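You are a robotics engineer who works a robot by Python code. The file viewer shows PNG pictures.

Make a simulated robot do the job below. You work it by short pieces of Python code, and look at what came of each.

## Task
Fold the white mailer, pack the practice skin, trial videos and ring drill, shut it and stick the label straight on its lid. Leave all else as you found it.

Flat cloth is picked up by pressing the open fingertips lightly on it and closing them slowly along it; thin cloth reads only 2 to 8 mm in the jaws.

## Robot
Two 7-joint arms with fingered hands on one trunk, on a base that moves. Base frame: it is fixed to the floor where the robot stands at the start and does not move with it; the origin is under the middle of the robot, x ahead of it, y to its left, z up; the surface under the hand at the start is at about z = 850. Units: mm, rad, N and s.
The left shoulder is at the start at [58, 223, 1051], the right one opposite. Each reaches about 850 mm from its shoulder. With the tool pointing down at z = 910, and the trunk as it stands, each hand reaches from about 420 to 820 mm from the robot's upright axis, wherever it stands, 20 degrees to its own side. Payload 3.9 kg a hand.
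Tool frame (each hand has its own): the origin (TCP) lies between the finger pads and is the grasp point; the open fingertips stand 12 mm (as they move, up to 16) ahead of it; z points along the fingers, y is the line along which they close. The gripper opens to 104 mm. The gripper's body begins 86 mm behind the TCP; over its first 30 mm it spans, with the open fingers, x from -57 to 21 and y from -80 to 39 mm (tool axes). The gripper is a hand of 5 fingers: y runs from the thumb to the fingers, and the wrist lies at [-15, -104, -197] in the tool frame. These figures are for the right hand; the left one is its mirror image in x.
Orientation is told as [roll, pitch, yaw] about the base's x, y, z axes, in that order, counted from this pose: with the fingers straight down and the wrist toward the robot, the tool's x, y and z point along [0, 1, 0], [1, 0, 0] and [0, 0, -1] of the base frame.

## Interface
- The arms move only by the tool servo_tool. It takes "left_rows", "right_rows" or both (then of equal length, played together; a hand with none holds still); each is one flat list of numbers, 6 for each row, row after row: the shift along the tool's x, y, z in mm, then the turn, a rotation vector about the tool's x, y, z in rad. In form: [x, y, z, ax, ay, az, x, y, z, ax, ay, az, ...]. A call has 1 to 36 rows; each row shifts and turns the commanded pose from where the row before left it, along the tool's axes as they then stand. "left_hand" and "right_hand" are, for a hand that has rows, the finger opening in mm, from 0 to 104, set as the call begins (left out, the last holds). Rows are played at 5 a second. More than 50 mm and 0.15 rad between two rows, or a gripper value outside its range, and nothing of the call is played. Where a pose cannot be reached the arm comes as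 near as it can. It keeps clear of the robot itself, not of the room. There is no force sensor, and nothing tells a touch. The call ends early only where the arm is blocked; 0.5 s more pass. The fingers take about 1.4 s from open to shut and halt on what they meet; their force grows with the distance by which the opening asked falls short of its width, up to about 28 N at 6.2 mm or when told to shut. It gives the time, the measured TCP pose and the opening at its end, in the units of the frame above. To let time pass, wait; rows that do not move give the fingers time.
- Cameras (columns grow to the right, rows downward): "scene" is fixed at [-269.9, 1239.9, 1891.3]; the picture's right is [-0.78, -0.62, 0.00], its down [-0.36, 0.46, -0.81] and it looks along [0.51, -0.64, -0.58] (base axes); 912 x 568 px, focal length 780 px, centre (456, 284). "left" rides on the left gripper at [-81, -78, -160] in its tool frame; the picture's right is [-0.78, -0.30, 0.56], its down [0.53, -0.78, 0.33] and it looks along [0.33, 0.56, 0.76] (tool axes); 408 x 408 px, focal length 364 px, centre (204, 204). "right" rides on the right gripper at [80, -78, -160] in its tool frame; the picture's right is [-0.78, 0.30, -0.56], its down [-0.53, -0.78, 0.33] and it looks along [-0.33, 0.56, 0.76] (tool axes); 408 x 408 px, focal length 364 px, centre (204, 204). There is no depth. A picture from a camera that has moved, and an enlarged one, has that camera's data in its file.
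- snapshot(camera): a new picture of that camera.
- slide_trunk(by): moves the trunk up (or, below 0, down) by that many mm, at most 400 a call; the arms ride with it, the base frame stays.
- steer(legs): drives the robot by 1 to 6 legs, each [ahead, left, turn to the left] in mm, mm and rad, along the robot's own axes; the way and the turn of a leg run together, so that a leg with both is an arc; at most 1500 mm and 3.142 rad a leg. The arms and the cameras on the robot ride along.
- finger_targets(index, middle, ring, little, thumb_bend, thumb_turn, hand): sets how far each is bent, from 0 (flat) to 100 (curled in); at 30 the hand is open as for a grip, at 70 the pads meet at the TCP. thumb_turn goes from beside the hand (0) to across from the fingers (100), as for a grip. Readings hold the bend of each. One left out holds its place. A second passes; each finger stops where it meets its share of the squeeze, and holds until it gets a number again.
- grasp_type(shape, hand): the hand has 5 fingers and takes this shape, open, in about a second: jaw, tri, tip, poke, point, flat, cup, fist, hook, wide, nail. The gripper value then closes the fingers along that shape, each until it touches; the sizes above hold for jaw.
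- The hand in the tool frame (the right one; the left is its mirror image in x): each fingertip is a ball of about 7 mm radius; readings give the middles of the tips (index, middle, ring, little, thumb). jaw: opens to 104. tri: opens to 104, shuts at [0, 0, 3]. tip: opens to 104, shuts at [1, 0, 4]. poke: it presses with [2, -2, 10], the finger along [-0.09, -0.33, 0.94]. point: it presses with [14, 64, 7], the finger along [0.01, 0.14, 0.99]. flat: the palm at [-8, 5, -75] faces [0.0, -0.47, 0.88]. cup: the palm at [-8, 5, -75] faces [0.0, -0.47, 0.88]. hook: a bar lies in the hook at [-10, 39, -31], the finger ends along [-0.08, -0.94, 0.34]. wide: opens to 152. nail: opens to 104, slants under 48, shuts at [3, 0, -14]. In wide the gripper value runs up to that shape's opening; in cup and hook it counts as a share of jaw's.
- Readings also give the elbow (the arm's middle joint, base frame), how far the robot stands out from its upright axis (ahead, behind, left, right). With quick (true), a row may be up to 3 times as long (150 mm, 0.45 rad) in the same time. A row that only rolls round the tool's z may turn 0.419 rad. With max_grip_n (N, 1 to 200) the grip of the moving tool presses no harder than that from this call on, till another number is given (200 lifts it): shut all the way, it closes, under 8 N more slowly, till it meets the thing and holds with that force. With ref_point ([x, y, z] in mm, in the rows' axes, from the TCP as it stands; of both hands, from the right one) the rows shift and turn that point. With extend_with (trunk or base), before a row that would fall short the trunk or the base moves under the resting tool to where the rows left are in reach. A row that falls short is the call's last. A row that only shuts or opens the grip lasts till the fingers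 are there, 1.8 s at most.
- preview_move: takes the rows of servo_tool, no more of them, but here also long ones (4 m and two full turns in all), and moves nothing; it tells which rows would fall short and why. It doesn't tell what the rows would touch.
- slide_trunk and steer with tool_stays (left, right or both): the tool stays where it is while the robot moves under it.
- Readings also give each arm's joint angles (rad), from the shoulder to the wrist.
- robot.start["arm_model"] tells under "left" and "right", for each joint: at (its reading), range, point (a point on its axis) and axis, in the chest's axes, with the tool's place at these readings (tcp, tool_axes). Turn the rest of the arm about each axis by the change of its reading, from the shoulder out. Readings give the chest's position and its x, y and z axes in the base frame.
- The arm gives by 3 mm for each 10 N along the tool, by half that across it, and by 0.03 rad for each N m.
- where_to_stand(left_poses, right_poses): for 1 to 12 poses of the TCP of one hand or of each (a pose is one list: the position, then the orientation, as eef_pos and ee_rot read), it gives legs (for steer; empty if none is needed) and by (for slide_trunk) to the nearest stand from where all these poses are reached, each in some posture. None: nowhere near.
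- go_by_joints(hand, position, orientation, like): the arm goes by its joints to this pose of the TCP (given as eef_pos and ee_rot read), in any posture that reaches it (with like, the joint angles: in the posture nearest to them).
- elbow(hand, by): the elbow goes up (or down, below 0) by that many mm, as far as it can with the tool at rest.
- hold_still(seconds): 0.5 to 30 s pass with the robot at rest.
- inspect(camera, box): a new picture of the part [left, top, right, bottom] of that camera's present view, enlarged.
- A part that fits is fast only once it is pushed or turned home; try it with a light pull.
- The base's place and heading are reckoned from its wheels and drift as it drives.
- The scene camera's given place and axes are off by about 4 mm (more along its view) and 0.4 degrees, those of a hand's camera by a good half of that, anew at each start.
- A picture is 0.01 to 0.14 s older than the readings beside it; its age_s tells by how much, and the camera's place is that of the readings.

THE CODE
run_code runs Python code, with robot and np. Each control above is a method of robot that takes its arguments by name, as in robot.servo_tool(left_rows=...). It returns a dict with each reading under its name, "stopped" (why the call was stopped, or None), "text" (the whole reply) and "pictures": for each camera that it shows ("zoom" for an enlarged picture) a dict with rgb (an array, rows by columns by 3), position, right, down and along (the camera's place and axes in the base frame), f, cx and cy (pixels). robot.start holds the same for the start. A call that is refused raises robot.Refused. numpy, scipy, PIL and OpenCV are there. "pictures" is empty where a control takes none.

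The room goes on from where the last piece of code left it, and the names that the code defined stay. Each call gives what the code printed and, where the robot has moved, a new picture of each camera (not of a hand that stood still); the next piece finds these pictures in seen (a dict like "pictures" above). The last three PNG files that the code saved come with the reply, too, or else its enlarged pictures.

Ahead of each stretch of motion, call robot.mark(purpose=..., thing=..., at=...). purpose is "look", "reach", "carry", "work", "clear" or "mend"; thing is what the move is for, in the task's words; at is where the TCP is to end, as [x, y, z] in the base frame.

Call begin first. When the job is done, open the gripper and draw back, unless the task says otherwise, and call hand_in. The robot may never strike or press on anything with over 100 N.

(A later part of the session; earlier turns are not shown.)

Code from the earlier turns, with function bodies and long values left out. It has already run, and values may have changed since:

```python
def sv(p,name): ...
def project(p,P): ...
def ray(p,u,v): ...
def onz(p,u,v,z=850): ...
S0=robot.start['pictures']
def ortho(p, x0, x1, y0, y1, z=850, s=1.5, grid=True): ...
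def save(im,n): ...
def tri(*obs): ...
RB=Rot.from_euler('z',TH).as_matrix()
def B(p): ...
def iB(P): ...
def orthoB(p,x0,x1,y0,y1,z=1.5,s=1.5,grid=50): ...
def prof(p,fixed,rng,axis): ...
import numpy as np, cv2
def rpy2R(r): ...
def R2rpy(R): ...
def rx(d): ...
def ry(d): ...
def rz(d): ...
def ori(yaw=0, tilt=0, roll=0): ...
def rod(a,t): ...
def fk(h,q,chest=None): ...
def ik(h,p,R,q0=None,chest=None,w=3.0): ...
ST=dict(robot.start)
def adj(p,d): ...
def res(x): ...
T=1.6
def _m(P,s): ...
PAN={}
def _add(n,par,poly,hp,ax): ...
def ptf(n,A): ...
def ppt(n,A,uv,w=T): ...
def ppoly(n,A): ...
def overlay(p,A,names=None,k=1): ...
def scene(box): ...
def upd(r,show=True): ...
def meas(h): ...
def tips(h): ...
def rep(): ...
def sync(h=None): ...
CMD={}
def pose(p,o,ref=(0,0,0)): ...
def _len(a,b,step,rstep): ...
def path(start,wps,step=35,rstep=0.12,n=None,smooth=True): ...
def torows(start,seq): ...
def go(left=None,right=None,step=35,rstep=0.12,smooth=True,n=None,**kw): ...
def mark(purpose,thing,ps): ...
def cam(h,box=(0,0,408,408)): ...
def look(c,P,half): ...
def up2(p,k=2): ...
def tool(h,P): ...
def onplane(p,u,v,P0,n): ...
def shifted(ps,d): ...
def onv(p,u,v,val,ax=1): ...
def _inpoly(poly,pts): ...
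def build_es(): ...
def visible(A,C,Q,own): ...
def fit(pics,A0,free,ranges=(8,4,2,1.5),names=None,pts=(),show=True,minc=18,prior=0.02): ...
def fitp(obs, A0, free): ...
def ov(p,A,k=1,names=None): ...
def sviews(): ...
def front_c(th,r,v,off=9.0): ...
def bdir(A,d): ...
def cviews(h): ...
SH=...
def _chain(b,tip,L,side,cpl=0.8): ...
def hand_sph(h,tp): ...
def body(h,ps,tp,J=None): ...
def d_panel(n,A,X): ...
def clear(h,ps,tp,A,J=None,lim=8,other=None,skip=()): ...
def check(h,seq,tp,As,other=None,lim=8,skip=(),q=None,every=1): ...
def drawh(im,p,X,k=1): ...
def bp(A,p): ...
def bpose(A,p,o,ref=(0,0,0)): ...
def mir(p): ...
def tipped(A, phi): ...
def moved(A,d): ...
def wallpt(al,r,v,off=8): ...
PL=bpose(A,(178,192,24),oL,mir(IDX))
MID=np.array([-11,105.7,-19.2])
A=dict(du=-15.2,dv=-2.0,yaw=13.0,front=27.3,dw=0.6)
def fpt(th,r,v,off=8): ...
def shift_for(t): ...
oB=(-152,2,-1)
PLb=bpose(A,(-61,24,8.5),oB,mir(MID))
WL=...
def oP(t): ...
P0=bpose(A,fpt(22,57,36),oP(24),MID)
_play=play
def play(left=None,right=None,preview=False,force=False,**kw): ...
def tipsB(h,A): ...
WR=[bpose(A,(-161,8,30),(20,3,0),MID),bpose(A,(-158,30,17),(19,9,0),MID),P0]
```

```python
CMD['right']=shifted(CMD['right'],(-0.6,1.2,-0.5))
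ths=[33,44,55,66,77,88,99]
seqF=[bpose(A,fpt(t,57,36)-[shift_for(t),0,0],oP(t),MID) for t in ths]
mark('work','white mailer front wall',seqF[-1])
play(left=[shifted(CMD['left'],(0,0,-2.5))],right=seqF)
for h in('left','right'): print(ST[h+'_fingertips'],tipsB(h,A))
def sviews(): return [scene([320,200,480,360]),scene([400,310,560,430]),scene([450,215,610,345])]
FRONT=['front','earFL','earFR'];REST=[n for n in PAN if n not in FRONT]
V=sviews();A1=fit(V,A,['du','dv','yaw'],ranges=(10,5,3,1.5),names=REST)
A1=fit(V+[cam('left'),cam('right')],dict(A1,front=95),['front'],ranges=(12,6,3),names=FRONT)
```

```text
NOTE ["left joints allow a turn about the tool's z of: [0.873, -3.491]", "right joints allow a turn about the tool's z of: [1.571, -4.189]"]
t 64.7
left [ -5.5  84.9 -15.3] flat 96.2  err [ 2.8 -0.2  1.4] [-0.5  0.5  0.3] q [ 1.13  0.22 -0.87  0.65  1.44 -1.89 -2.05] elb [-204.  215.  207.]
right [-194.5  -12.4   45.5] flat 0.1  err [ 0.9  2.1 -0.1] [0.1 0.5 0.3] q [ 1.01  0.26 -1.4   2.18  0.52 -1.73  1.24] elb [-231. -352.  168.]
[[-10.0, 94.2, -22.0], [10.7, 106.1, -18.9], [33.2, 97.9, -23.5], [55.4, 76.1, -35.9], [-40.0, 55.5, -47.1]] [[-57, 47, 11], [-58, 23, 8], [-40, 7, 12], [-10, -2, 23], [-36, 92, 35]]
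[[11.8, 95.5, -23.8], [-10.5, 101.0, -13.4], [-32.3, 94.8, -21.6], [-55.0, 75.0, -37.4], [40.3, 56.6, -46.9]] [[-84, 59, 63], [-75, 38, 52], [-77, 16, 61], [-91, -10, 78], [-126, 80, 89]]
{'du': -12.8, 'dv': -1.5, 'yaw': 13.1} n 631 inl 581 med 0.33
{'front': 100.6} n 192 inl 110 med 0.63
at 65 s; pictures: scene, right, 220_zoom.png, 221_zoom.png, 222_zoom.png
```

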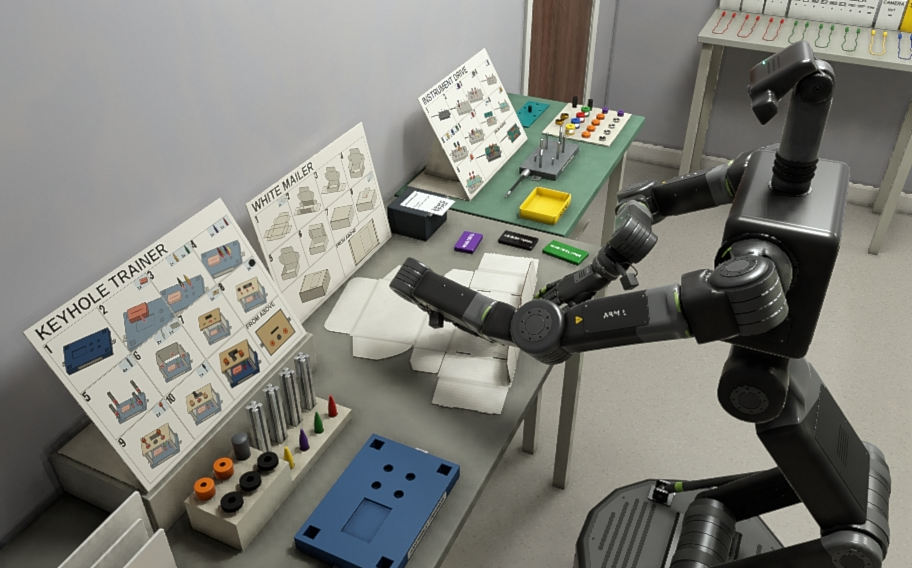

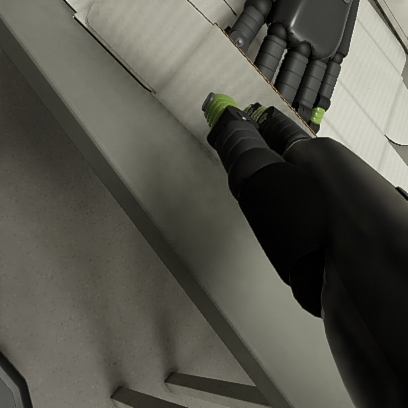

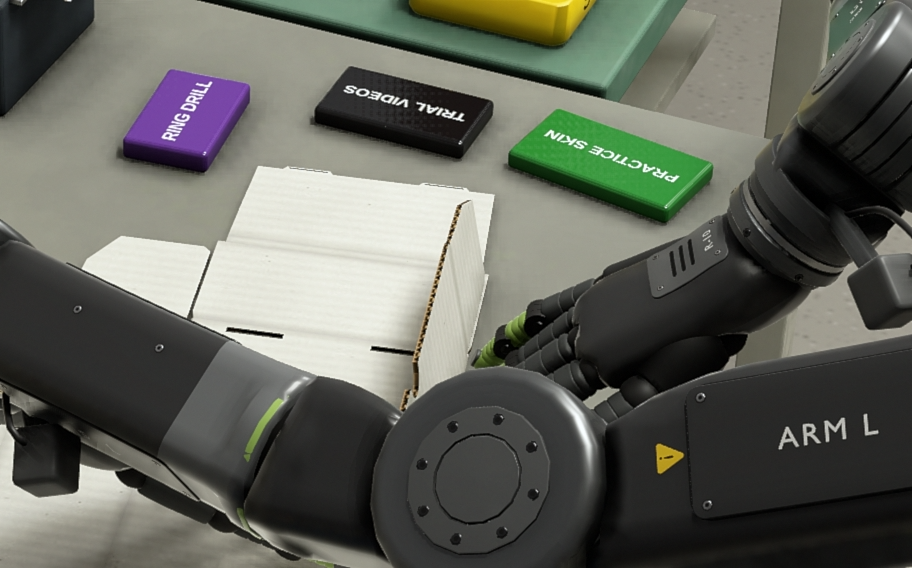

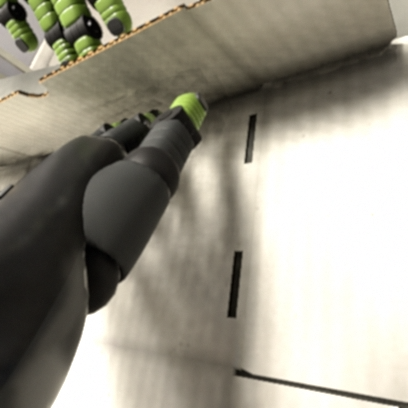

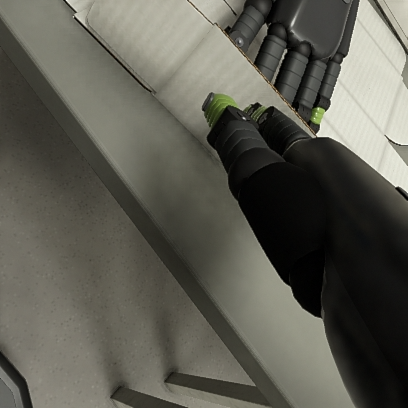

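```python
ths=[108,117,125,132,138]
sh=[shift_for(t) for t in ths];print(sh)
seqG=[bpose(A,fpt(t,57,36,7)-[s-2.5,0,0],oP(t),MID) for t,s in zip(ths,sh)]
mark('work','white mailer front wall',seqG[-1])
play(right=seqG)
for h in('left','right'): print(ST[h+'_fingertips'],tipsB(h,A))
V=sviews();A1=fit(V,moved(A,(-10,0,0)),['du','dv','yaw'],ranges=(15,8,3,1.5),names=REST)
for f0 in(115,130): A2=fit(V+[cam('left'),cam('right')],dict(A1,front=f0),['front'],ranges=(10,5,3),names=FRONT)
save(ov(scene([400,220,620,420]),A2),'a.png')
```

```text
[np.float64(3.5), np.float64(6.5), np.float64(9.5), np.float64(13.0), np.float64(21.5)]
NOTE ["right joints allow a turn about the tool's z of: [2.094, -4.014]"]
t 66.5
left [ -6.2  84.5 -16.7] flat 96.2  err [ 2.1 -0.7 -0. ] [-0.4  0.1  0.6] q [ 1.13  0.22 -0.87  0.65  1.43 -1.88 -2.04] elb [-205.  217.  204.]
right [-178.4   -8.1   45.3] flat 0.1  err [-0.4  2.6  1.7] [ 0.6 -0.7  0.4] q [ 1.04  0.23 -1.34  2.07  0.64 -1.72  1.18] elb [-224. -345.  173.]
[[-10.8, 94.5, -22.2], [9.9, 105.9, -19.7], [33.2, 97.9, -23.5], [55.4, 76.1, -35.9], [-40.0, 55.5, -47.1]] [[-59, 47, 9], [-59, 23, 7], [-41, 6, 10], [-11, -3, 21], [-38, 91, 33]]
[[11.8, 95.5, -23.8], [-12.0, 107.8, -26.2], [-32.8, 94.3, -19.7], [-55.0, 75.0, -37.4], [40.3, 56.6, -46.9]] [[-66, 60, 54], [-49, 39, 55], [-60, 16, 50], [-72, -9, 71], [-106, 82, 83]]
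{'du': -15.8, 'dv': -1.3, 'yaw': 13.3} n 575 inl 525 med 0.34
{'front': 122.6} n 193 inl 138 med 0.56
{'front': 122.6} n 194 inl 140 med 0.56
at 67 s; pictures: scene, right, a.png
```

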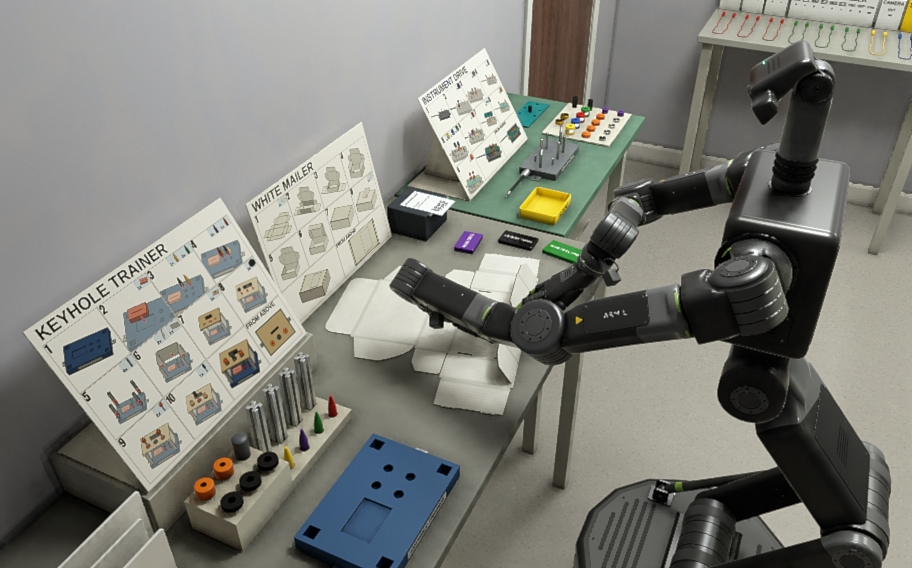

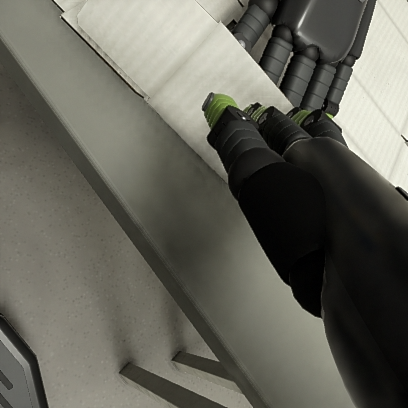

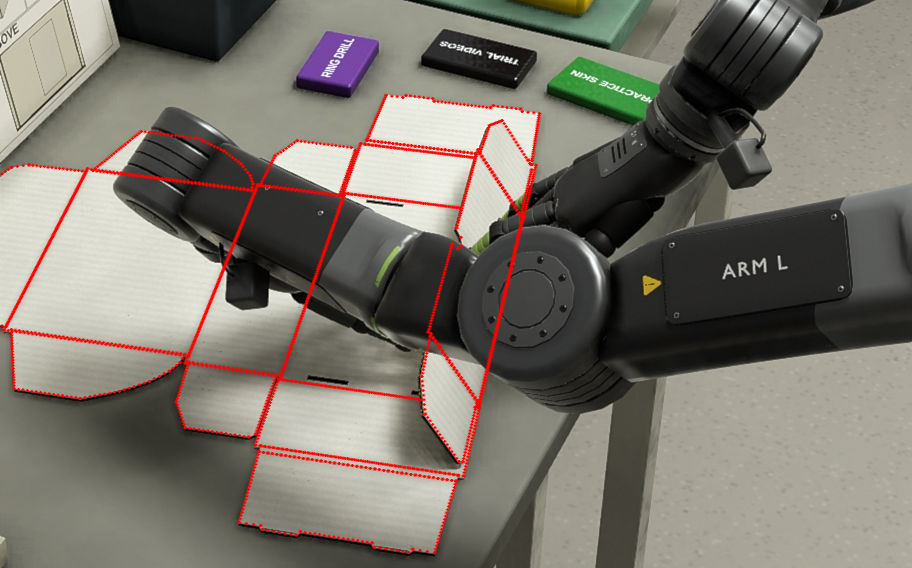

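```python
R0_=CMD['right'];L0_=CMD['left']
sR=[shifted(R0_,bdir(A,d)) for d in((6,0,-2),(12,0,-5),(17,0,-9))];sL=[shifted(L0_,bdir(A,(d,0,0))) for d in(2,5,8)]
mark('work','white mailer front wall',sR[-1])
play(left=sL,right=sR)
for h in('left','right'): print(ST[h+'_fingertips'],tipsB(h,A))
V=sviews();A1=fit(V,A1,['du','dv','yaw'],ranges=(8,3,1.5),names=REST)
A2=fit(V+[cam('left'),cam('right')],dict(A1,front=137),['front'],ranges=(10,5,3),names=FRONT)
sR=[bpose(A1,p,o,MID) for p,o in(((-52,36,52),(10,-9,0)),((-72,33,60),(10,-8,0)),((-92,28,62),(12,-8,0)),((-115,20,64),(15,-8,0)))]
mark('clear','white mailer front wall',sR[-1])
play(right=sR)
V=sviews()
for f0 in(70,85,100): A3=fit(V+[cam('left'),cam('right')],dict(A1,front=f0),['front'],ranges=(10,5,3),names=FRONT)
sv(scene([400,220,620,420]),'a.png')
```

```text
NOTE ["left joints allow a turn about the tool's z of: [0.349, -3.491]", "right joints allow a turn about the tool's z of: [1.92, -3.84]"]
t 67.6
left [  1.9  88.1 -19. ] flat 0.0  err [ 2.4  1.2 -2.3] [-0.3 -0.2  0.7] q [ 1.17  0.2  -0.94  0.56  1.48 -1.86 -2.1 ] elb [-196.  210.  215.]
right [-164.6   -5.2   40.5] flat 0.1  err [-3.3  1.7  5.9] [ 1.2 -2.2  0.4] q [ 1.05  0.24 -1.36  2.03  0.61 -1.66  1.16] elb [-222. -342.  173.]
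[[-11.6, 94.7, -22.6], [11.3, 107.6, -21.2], [33.2, 98.6, -25.0], [55.4, 76.1, -35.9], [-38.5, 55.4, -46.1]] [[-51, 49, 7], [-51, 23, 6], [-33, 8, 9], [-2, -1, 19], [-28, 91, 30]]
[[11.8, 95.5, -23.8], [-10.1, 106.0, -21.0], [-32.8, 94.3, -19.7], [-55.0, 75.0, -37.4], [40.3, 56.6, -46.9]] [[-52, 60, 52], [-38, 40, 48], [-46, 16, 48], [-59, -9, 68], [-93, 81, 80]]
{'du': -12.4, 'dv': 0.8, 'yaw': 14.0} n 549 inl 500 med 0.34
{'front': 134.3} n 201 inl 134 med 0.62
NOTE ["right joints allow a turn about the tool's z of: [1.571, -4.189]"]
t 69.7
left [ -2.   84.8 -16.5] flat 0.0  err [-1.5 -2.1  0.2] [-0.7  0.5 -0. ] q [ 1.17  0.2  -0.94  0.58  1.49 -1.87 -2.09] elb [-196.  210.  215.]
right [-225.9  -49.9   61. ] flat 0.1  err [ 2.2 -0.1  1.3] [-0.   0.   0.4] q [ 1.03  0.35 -1.34  2.31  0.67 -1.76  1.18] elb [-233. -383.  175.]
{'front': 67.4} n 73 inl 58 med 0.4
{'front': 82.1} n 58 inl 37 med 0.63
{'front': 94.4} n 46 inl 20 med 1.48
at 70 s; pictures: scene, right, left, a.png
```

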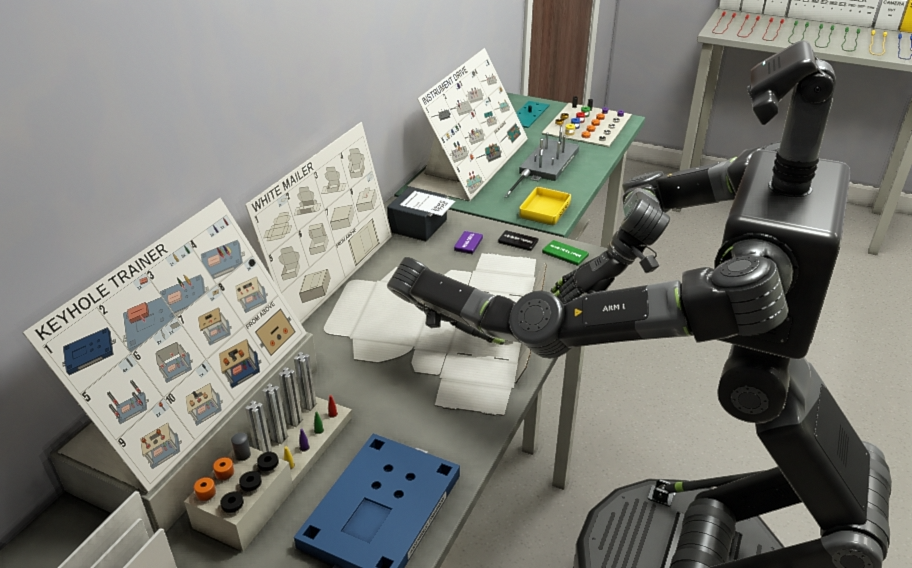

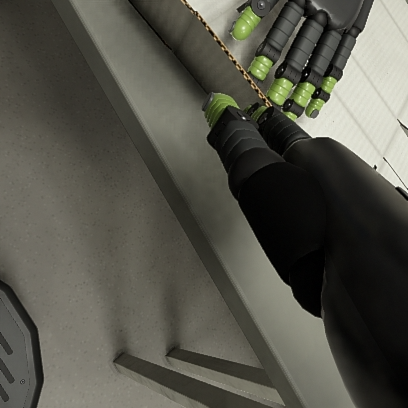

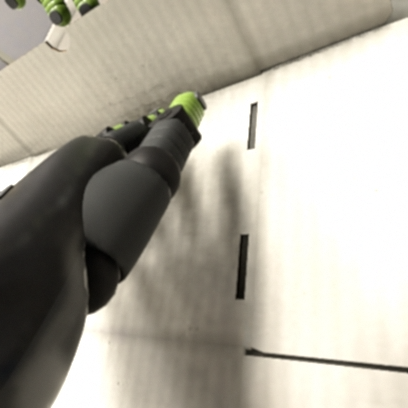

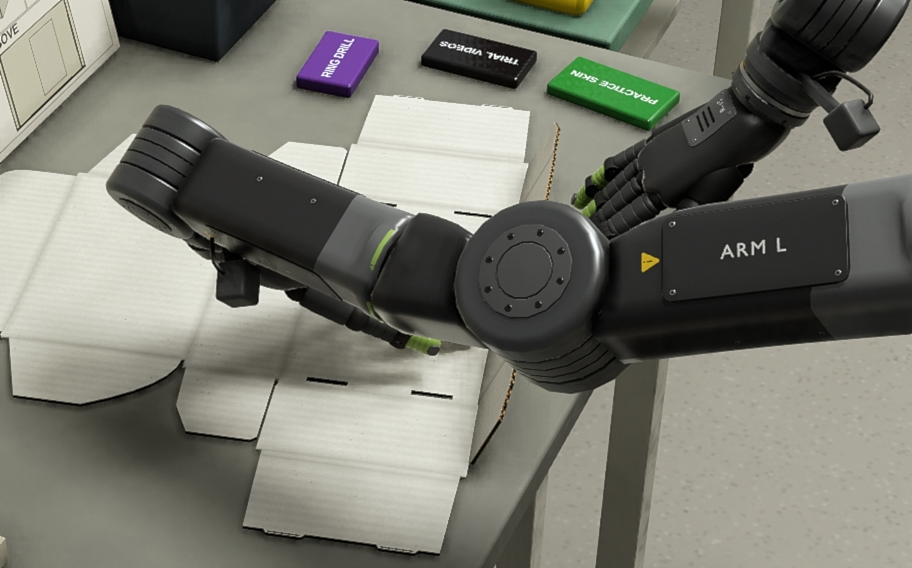

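```python
A1=fit(V,A1,['du','dv','yaw'],ranges=(6,3,1.5),names=REST)
cr=cam('right');cl=cam('left');a=scene([400,220,620,420])
for f0 in(62,68,74):
    A3=fit([cr,a]+V,dict(A1,front=f0),['front'],ranges=(4,2),names=FRONT)
    fit([cl],dict(A1,front=f0),['front'],ranges=(4,2),names=FRONT)
A3=fit([cr,a]+V,dict(A1,front=68),['front'],ranges=(4,2),names=FRONT)
save(ov(a,A3),'a.png');save(np.hstack([ov(cr,A3,2),ov(cl,A3,2)]),'b.png');print(tipsB('right',A3),tipsB('left',A3))
```

```text
{'du': -13.2, 'dv': 0.1, 'yaw': 14.6} n 570 inl 538 med 0.34
{'front': 66.9} n 77 inl 60 med 0.6
{'front': 60.6} n 27 inl 17 med 0.25
{'front': 67.6} n 116 inl 81 med 0.7
{'front': 66.4} n 26 inl 20 med 0.51
{'front': 74.1} n 18 inl 12 med 0.55
{'front': 71.5} n 22 inl 16 med 0.23
{'front': 67.6} n 116 inl 81 med 0.7
[[-127, 41, 71], [-115, 21, 62], [-116, -1, 68], [-128, -28, 88], [-168, 60, 100]] [[-56, 49, 10], [-57, 23, 8], [-40, 6, 13], [-10, -4, 22], [-35, 90, 34]]
at 70 s; pictures: a.png, b.png
```

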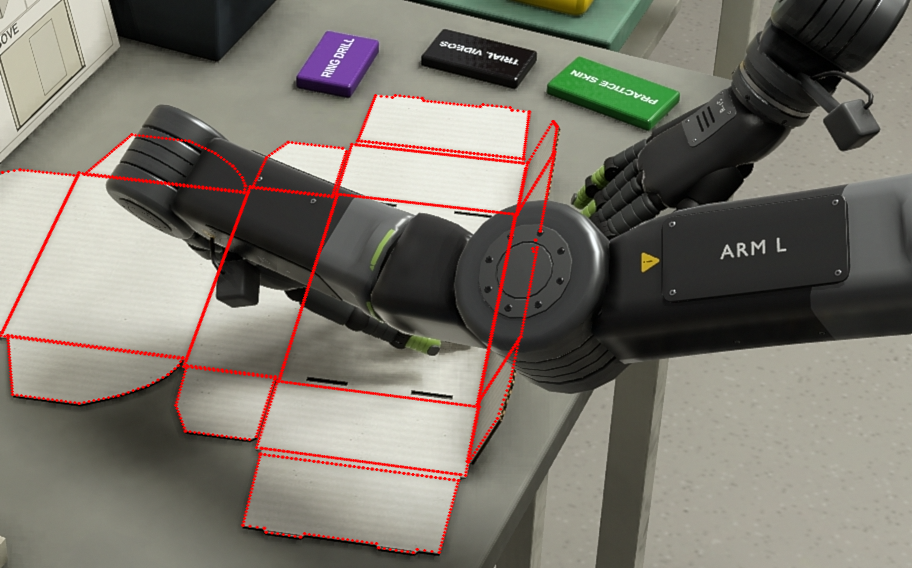

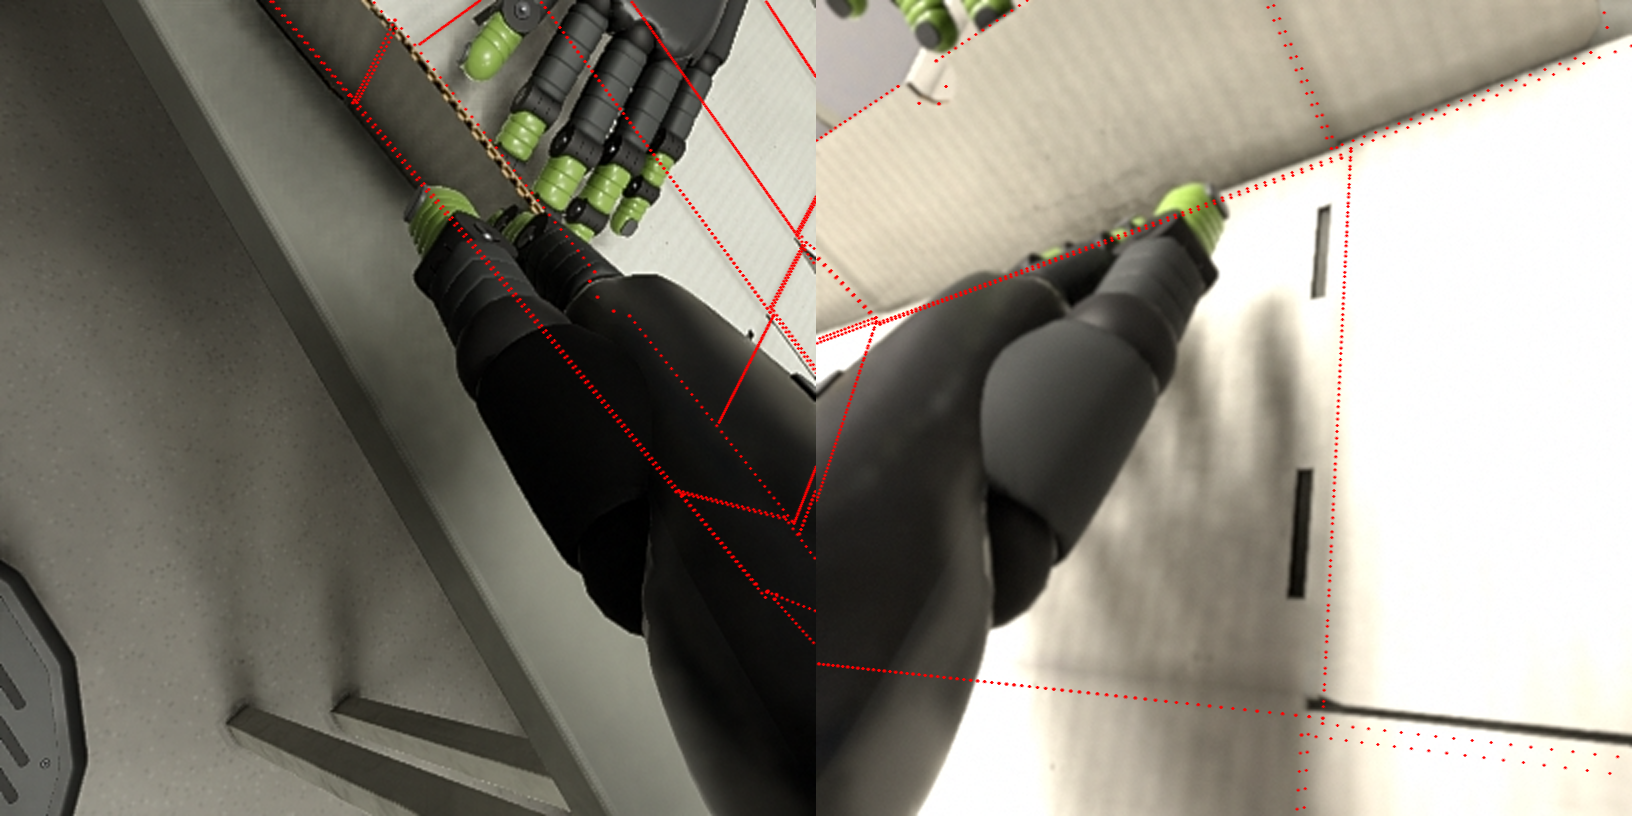

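```python
A=dict(A3,front=67.3,dw=0.6)
SH['jaw50']=[[6,32,5],[-11,32,5],[-28,33,1],[-43,33,-15],[0,-33,4]];SH['jaw0']=[[6,8,4],[-11,8,4],[-27,9,0],[-42,10,-12],[0,-9,3]]
def onfront(A,r,v,lean=0):
    R,t=ptf('front',A);p=R@np.array([-71.5-r,v,T/2])+t
    # tool z along the wall toward its hinge, tool y along its inner normal
    Rt=np.stack([R[:,1],R[:,2],R[:,0]],1)
    return (B(p),RB@Rt@rx(lean))
G=onfront(A,42,8);print(iB(G[0]),np.degrees(R2rpy(G[1])),np.linalg.det(G[1]))
def lifted(hu,hv,H,yaw,phi,**k):
    a=dict(A,du=0,dv=0,dw=0,yaw=yaw,pitch=phi,**k);h=ppt('bottom',a,(-71.5,0),0);a.update(du=hu-h[0],dv=hv-h[1],dw=H-h[2]);return a
h0=ppt('bottom',A,(-71.5,0),0);print(h0)
LS=[lifted(-84,-18,20,14,8),lifted(-86,-15,60,12,19),lifted(-88,-11,115,8,31),lifted(-90,-7,165,5,38)]
sq=[onfront(a,42,8,l) for a,l in zip(LS,(0,0,-3,-8))]
for s in sq: print(iB(s[0]).round(),np.degrees(R2rpy(s[1])).round())
check('right',[G]+sq,'jaw0',[A]+LS,lim=-5,skip=('front',));
```

```text
[-100.09655265  -14.21661905   40.14659976] [-1.59027734e-15 -2.27000000e+01  2.70005257e+01] 0.9999999999999998
[-82.39847913 -17.88802218   0.6       ]
[-96. -13.  61.] [ -0. -15.  26.]
[-90.  -8. 103.] [ 0. -4. 24.]
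[-83.  -2. 157.] [ 0.  5. 20.]
[-79.   2. 206.] [ 0.  7. 17.]
0  [ 0.8  0.3 -1.4  2.1 -0.1 -1.5  1.2] elb [-275. -367.  112.] 
1  [ 1.   0.3 -1.4  2.1  0.2 -1.6  1.3] elb [-227. -361.  170.] 
2  [ 1.5  0.2 -1.6  2.   0.7 -1.5  1.5] elb [-178. -349.  305.] 
3  [ 1.8  0.2 -1.7  1.8  1.2 -1.4  1.5] elb [-178. -330.  394.] 
4  [ 1.9  0.2 -1.7  1.7  1.4 -1.4  1.5] elb [-190. -320.  445.]
at 70 s; pictures: none, as the robot has not moved
```

```python
def back(ps,d): return (ps[0]-ps[1][:,2]*d,ps[1])
WL=[shifted(CMD['left'],bdir(A,(12,8,22))),pose((20,130,60),(-100,3,0),mir(MID)),pose((90,225,50),(-68,8,0),mir(MID))]
WR=[shifted(CMD['right'],(15,8,35)),back(G,62)]
mark('reach','white mailer front wall',G)
upd(robot.grasp_type(shape='jaw',hand='right'),False)
sL=path(CMD['left'],WL,n=12);sR=path(CMD['right'],WR,n=8)+path(WR[-1],[G],n=4)
check('left',sL,'flat',A,every=3,lim=3);check('right',sR,'jaw50',A,every=1,lim=4,other=[body('left',p,'flat') for p in sL])
play(left=sL,right=sR,rh=50)
print(ST['right_fingertips'],tipsB('right',A))
```

```text
0  [ 1.3  0.2 -1.4  0.5  1.9 -1.8 -2.1] elb [-187.  220.  259.] 
3  [ 1.4  0.5 -1.4  0.7  2.1 -1.7 -1.9] elb [-210.  295.  269.] 
6  [ 1.3  0.7 -1.3  0.7  2.  -1.6 -1.7] elb [-240.  343.  263.] 
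9  [ 1.2  0.8 -1.   0.8  1.9 -1.5 -1.6] elb [-269.  370.  242.] 
11  [ 1.   0.8 -0.8  0.8  1.9 -1.4 -1.4] elb [-289.  381.  223.] 
0  [ 1.5  0.4 -1.7  2.3  0.9 -1.5  1.5] elb [-185. -382.  313.] 
1  [ 1.6  0.3 -1.7  2.3  0.9 -1.4  1.6] elb [-182. -376.  347.] 
2  [ 1.7  0.3 -1.8  2.3  0.8 -1.4  1.6] elb [-181. -371.  351.] 
3  [ 1.6  0.3 -1.8  2.3  0.7 -1.4  1.7] elb [-180. -366.  348.] 
4  [ 1.6  0.3 -1.8  2.3  0.6 -1.5  1.8] elb [-179. -362.  341.] 
5  [ 1.6  0.3 -1.8  2.3  0.5 -1.5  1.8] elb [-178. -359.  329.] 
6  [ 1.5  0.3 -1.8  2.3  0.4 -1.6  1.8] elb [-179. -358.  311.] 
7  [ 1.4  0.3 -1.8  2.2  0.2 -1.6  1.8] elb [-184. -360.  280.] 
8  [ 1.3  0.3 -1.7  2.2  0.2 -1.6  1.6] elb [-196. -367.  238.] 
9  [ 1.1  0.3 -1.6  2.2  0.  -1.6  1.5] elb [-219. -372.  189.] 
10  [ 0.9  0.3 -1.4  2.1 -0.1 -1.6  1.3] elb [-253. -370.  137.] 
11  [ 0.7  0.3 -1.3  2.1 -0.2 -1.5  1.1] elb [-292. -361.   94.] 
NOTE ["left joints allow a turn about the tool's z of: [0.349, -3.665]", "right joints allow a turn about the tool's z of: [1.047, -1.745]"]
t 76.3
left [ 41.5 314.8  15.6] flat 0.0  err [-0.1 -0.6 -0.7] [ 0.2  0.1 -0. ] q [ 0.96  0.74 -0.58  0.82  1.66 -1.44 -1.4 ] elb [-291.  374.  203.]
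right [-101.4  -10.9   39.1] jaw 49.7  err [-1.3  3.4 -1. ] [0.3 0.1 0.2] q [ 1.    0.33 -1.56  2.08 -0.05 -1.52  1.43] elb [-238. -371.  163.]
[[6.7, 31.7, 3.9], [-11.6, 32.3, 3.7], [-27.6, 33.6, -0.3], [-42.1, 35.4, -12.2], [0.4, -33.3, 2.7]] [[-57, 18, 48], [-57, 0, 48], [-57, -16, 52], [-60, -31, 64], [-118, 12, 24]]
at 76 s; pictures: scene, right, left
```

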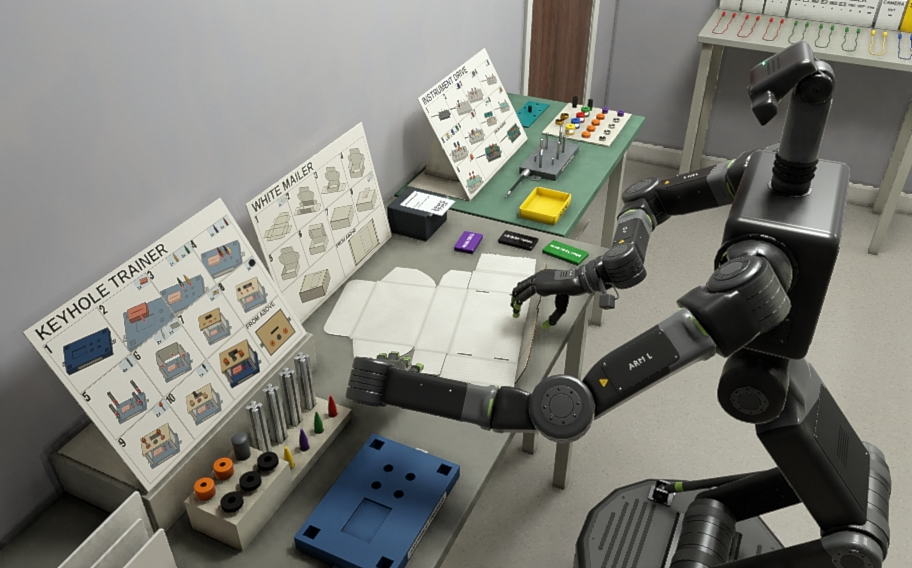

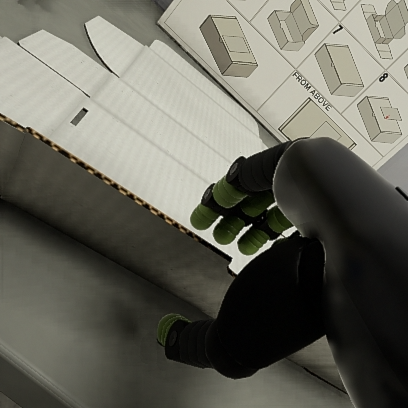

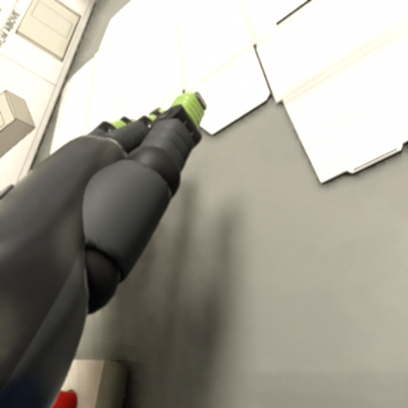

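```python
V=sviews();fit(V+[cam('right')],A,['front'],ranges=(4,2),names=FRONT)
CMD['right']=shifted(CMD['right'],(-0.5,2,-0.5))
mark('carry','white mailer',sq[-1])
play(right=[G],rh=0,max_grip_n=20);print(ST['right_fingertips'])
go(right=sq,step=22)
print(ST['right_fingertips'])
sv(scene([300,170,640,430]),'a.png')
```

```text
{'front': 67.7} n 91 inl 70 med 0.38
NOTE ["right joints allow a turn about the tool's z of: [1.047, -1.745]"]
t 77.0
left [ 41.4 314.8  15.6] flat 0.0  err [-0.2 -0.6 -0.7] [ 0.   0.1 -0. ] q [ 0.96  0.74 -0.58  0.82  1.66 -1.44 -1.4 ] elb [-289.  371.  202.]
right [-100.5  -14.7   39.6] jaw 37.2  err [-0.4 -0.5 -0.5] [0.3 0.1 0.2] q [ 1.    0.34 -1.56  2.08 -0.05 -1.52  1.42] elb [-235. -377.  161.]
[[5.8, 24.3, 3.7], [-11.4, 25.1, 4.2], [-27.2, 24.9, -0.1], [-42.8, 29.6, -11.5], [0.2, -26.1, 3.1]]
NOTE ["right joints allow a turn about the tool's z of: [1.571, -2.618]"]
t 79.8
left [ 41.7 315.1  15.5] flat 0.0  err [ 0.1 -0.4 -0.8] [ 0.   0.1 -0. ] q [ 0.96  0.75 -0.58  0.83  1.66 -1.44 -1.4 ] elb [-293.  374.  202.]
right [-78.7   2.3 207.8] jaw 0.2  err [0.5 0.3 1.7] [0.  0.4 0.4] q [ 1.59  0.14 -1.31  1.73  1.08 -1.76  1.38] elb [-172. -313.  342.]
[[5.6, -1.4, 3.8], [-10.8, 4.6, 2.5], [-27.3, 3.2, -0.1], [-42.1, 5.2, -13.2], [-1.9, 2.1, -2.2]]
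at 80 s; pictures: scene, right, a.png
```

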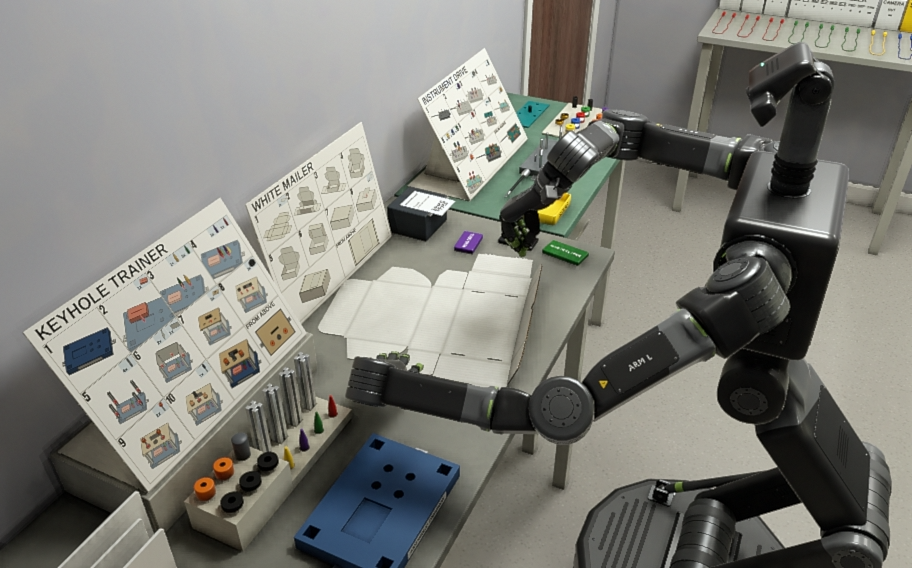

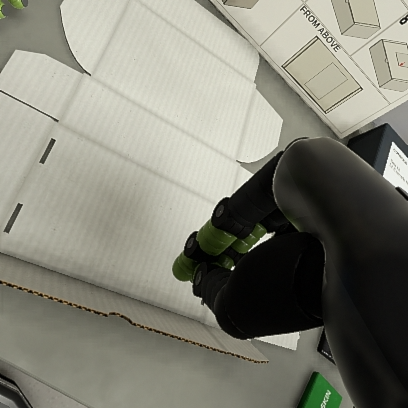

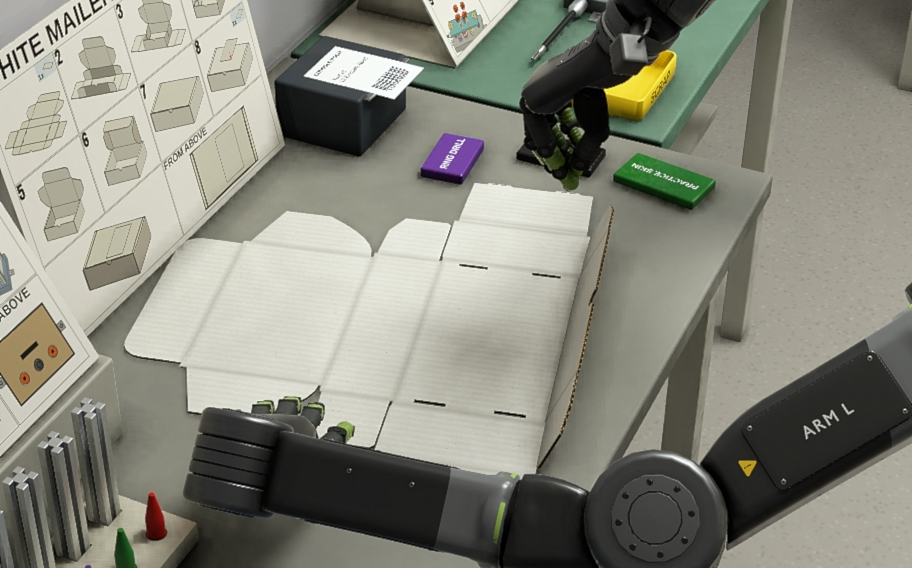

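```python
V=sviews();cr=cam('right')
A1=fit(V,dict(A,du=2),['du','dv','yaw'],ranges=(20,10,5,3,1.5),names=REST)
A1=fit(V+[cr],A1,['front'],ranges=(12,6,3),names=FRONT)
print([ppt('tuck',A1,q).round() for q in((349,80),(349,-80),(343,-94))])
a=look('scene',(345,60,10),60);save(ov(a,A1),'a.png');save(ov(cr,A1,2),'b.png')
save(np.hstack([S0['scene']['rgb'][110:330,230:410],robot.snapshot(camera='scene')['pictures']['scene']['rgb'][110:330,230:410]]).repeat(3,0).repeat(3,1),'c.png')
```

```text
{'du': -3.0, 'dv': 6.4, 'yaw': 13.7} n 583 inl 529 med 0.34
{'front': 67.4} n 216 inl 171 med 0.54
[array([317., 167.,   2.]), array([355.,  11.,   2.]), array([352.,  -4.,   2.])]
at 80 s; pictures: a.png, b.png, c.png
```

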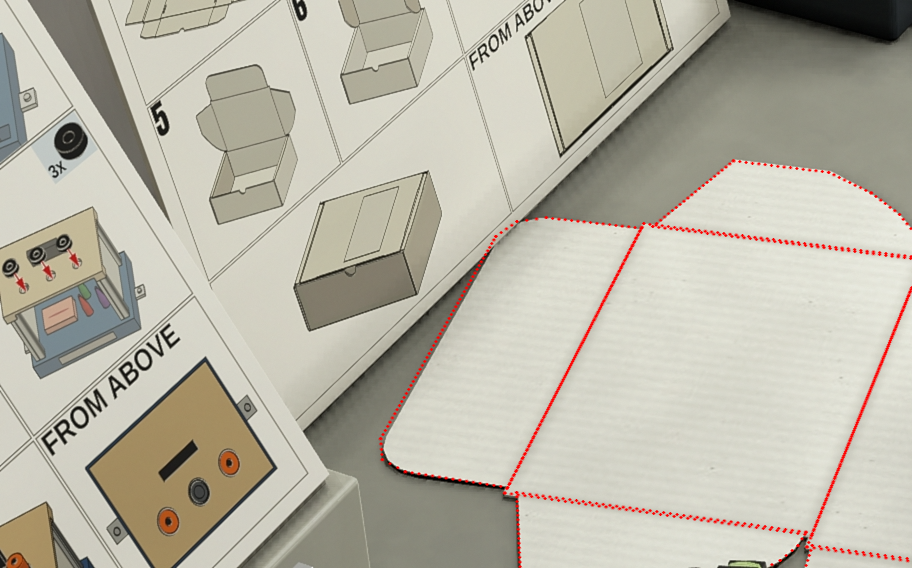

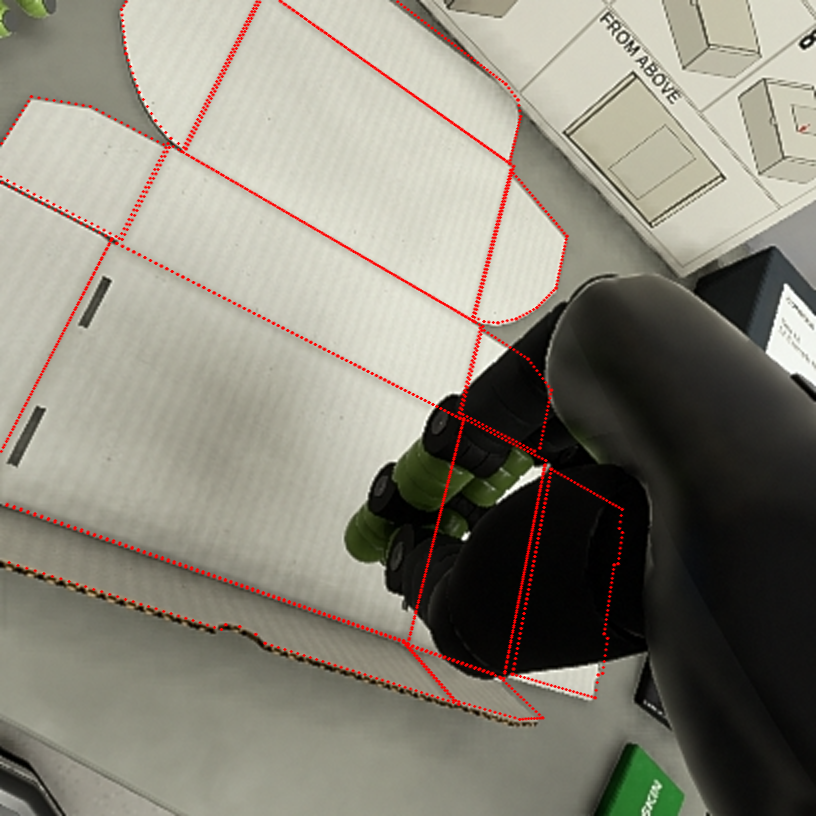

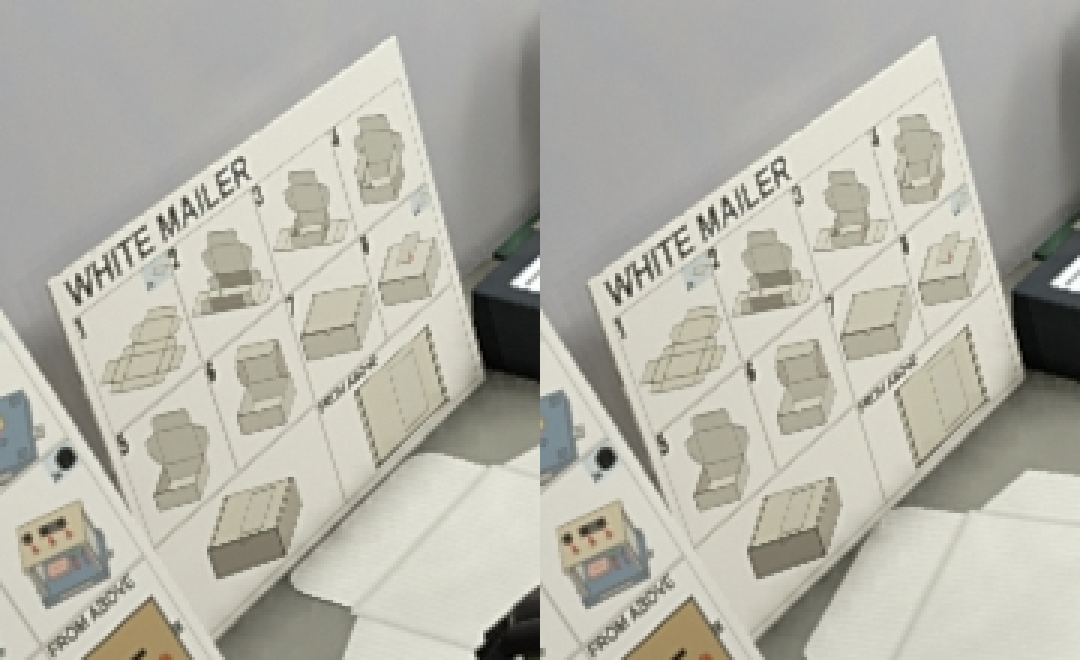

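```python
A=A1
def grip(h,w,force=None,nmax=3):
    kw={} if force is None else {'max_grip_n':force}
    r=robot.servo_tool(**{h+'_rows':[0.]*6,h+'_hand':w},**kw);upd(r,False);last=ST[h+'_width']
    for i in range(nmax):
        if abs(last-w)<1.5 and w>0: break
        if w==0 and last<5: break
        r=robot.servo_tool(**{h+'_rows':[0.]*6});upd(r,False)
        if abs(ST[h+'_width']-last)<0.5: break
        last=ST[h+'_width']
    print('grip',h,ST[h+'_width'],'t',ST['t'],ST[h+'_fingertips'])
G=onfront(A,42,8)
mark('mend','white mailer front wall',G)
play(right=path(CMD['right'],[back(G,70)],n=8)+path(back(G,70),[G],n=5),rh=44)
print(ST['right_fingertips'],tipsB('right',A))
grip('right',0,25)
sv(look('scene',iB(G[0]),35),'a.png')
```

```text
NOTE ["right joints allow a turn about the tool's z of: [1.396, -3.142]"]
t 82.8
left [ 41.5 314.9  15.4] flat 0.0  err [-0.1 -0.5 -0.9] [ 0.   0.1 -0. ] q [ 0.96  0.74 -0.58  0.82  1.66 -1.44 -1.4 ] elb [-292.  371.  202.]
right [-88.2  -4.4  40.3] jaw 43.1  err [1.9 2.1 0.1] [0.2 0.2 0.2] q [ 1.33  0.26 -1.86  2.03  0.13 -1.5   1.75] elb [-191. -355.  249.]
[[6.5, 29.2, 3.6], [-11.1, 29.1, 3.3], [-27.4, 30.1, 0.1], [-42.8, 32.6, -12.5], [0.4, -30.3, 3.2]] [[-57, 16, 48], [-57, -1, 48], [-57, -18, 52], [-60, -33, 64], [-112, 10, 26]]
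grip right 0.0 t 84.7 [[5.4, 2.0, 4.3], [-10.8, 4.6, 3.2], [-28.3, 2.8, 1.5], [-43.7, 3.5, -11.8], [0.4, -9.8, 3.5]]
at 85 s; pictures: scene, right, a.png
```

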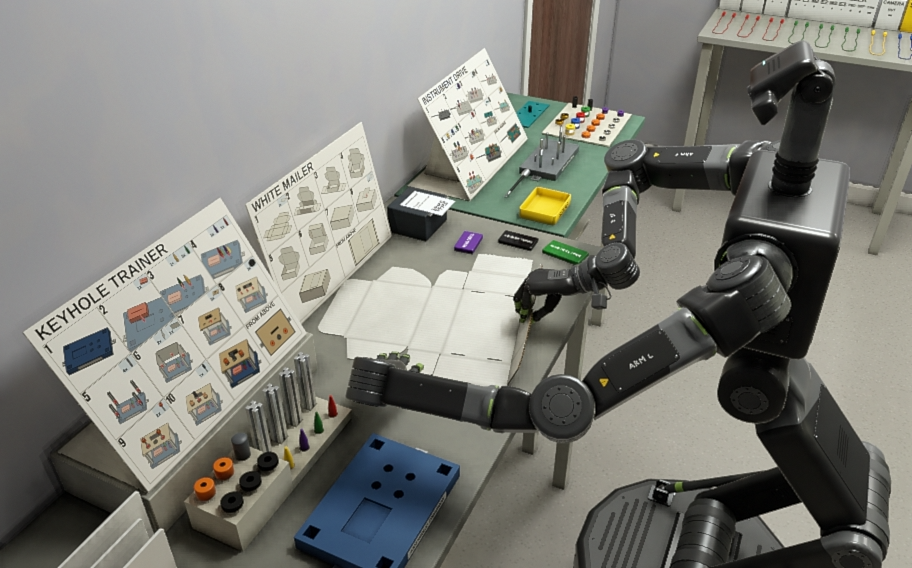

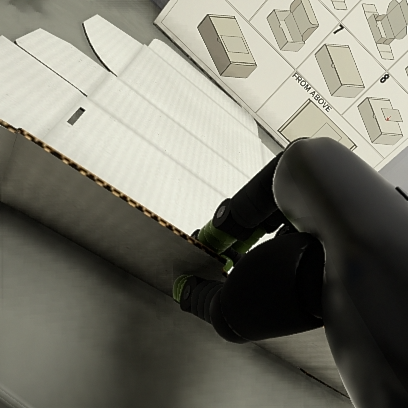

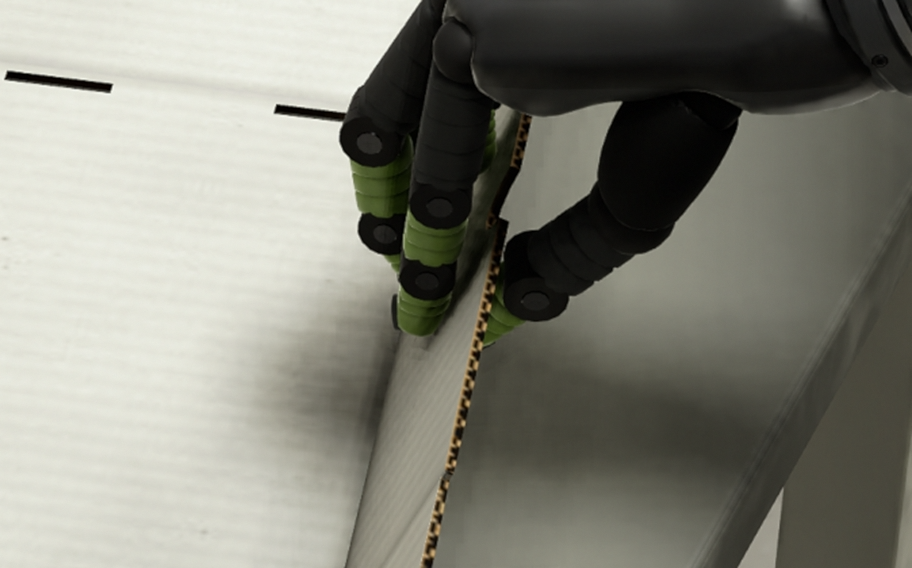

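```python
LS=[lifted(-84,-10,12,13.5,5),lifted(-90,-9,55,11,18),lifted(-92,-8,110,8,30),lifted(-92,-6,165,5,38)]
sq=[onfront(a,42,8,l) for a,l in zip(LS,(0,0,-3,-8))]
mark('carry','white mailer',sq[-1])
go(right=sq,step=20)
print(ST['right_fingertips'])
SV=scene([300,170,640,430]);sv(SV,'a.png')
```

```text
NOTE ["right joints allow a turn about the tool's z of: [1.571, -2.793]"]
t 87.5
left [ 41.5 315.   15.4] flat 0.0  err [-0.1 -0.4 -0.9] [ 0.1  0.1 -0. ] q [ 0.96  0.75 -0.58  0.83  1.66 -1.44 -1.39] elb [-293.  374.  201.]
right [-81.6   3.3 207.3] jaw 0.0  err [-0.5  0.3  1.2] [0.4 0.2 0.3] q [ 1.65  0.16 -1.37  1.74  1.13 -1.7   1.42] elb [-171. -317.  358.]
[[6.3, 1.4, 3.8], [-9.8, 3.0, 2.3], [-27.8, 2.5, 0.2], [-41.4, 1.8, -13.0], [-0.4, -9.0, 2.3]]
at 88 s; pictures: scene, right, a.png
```

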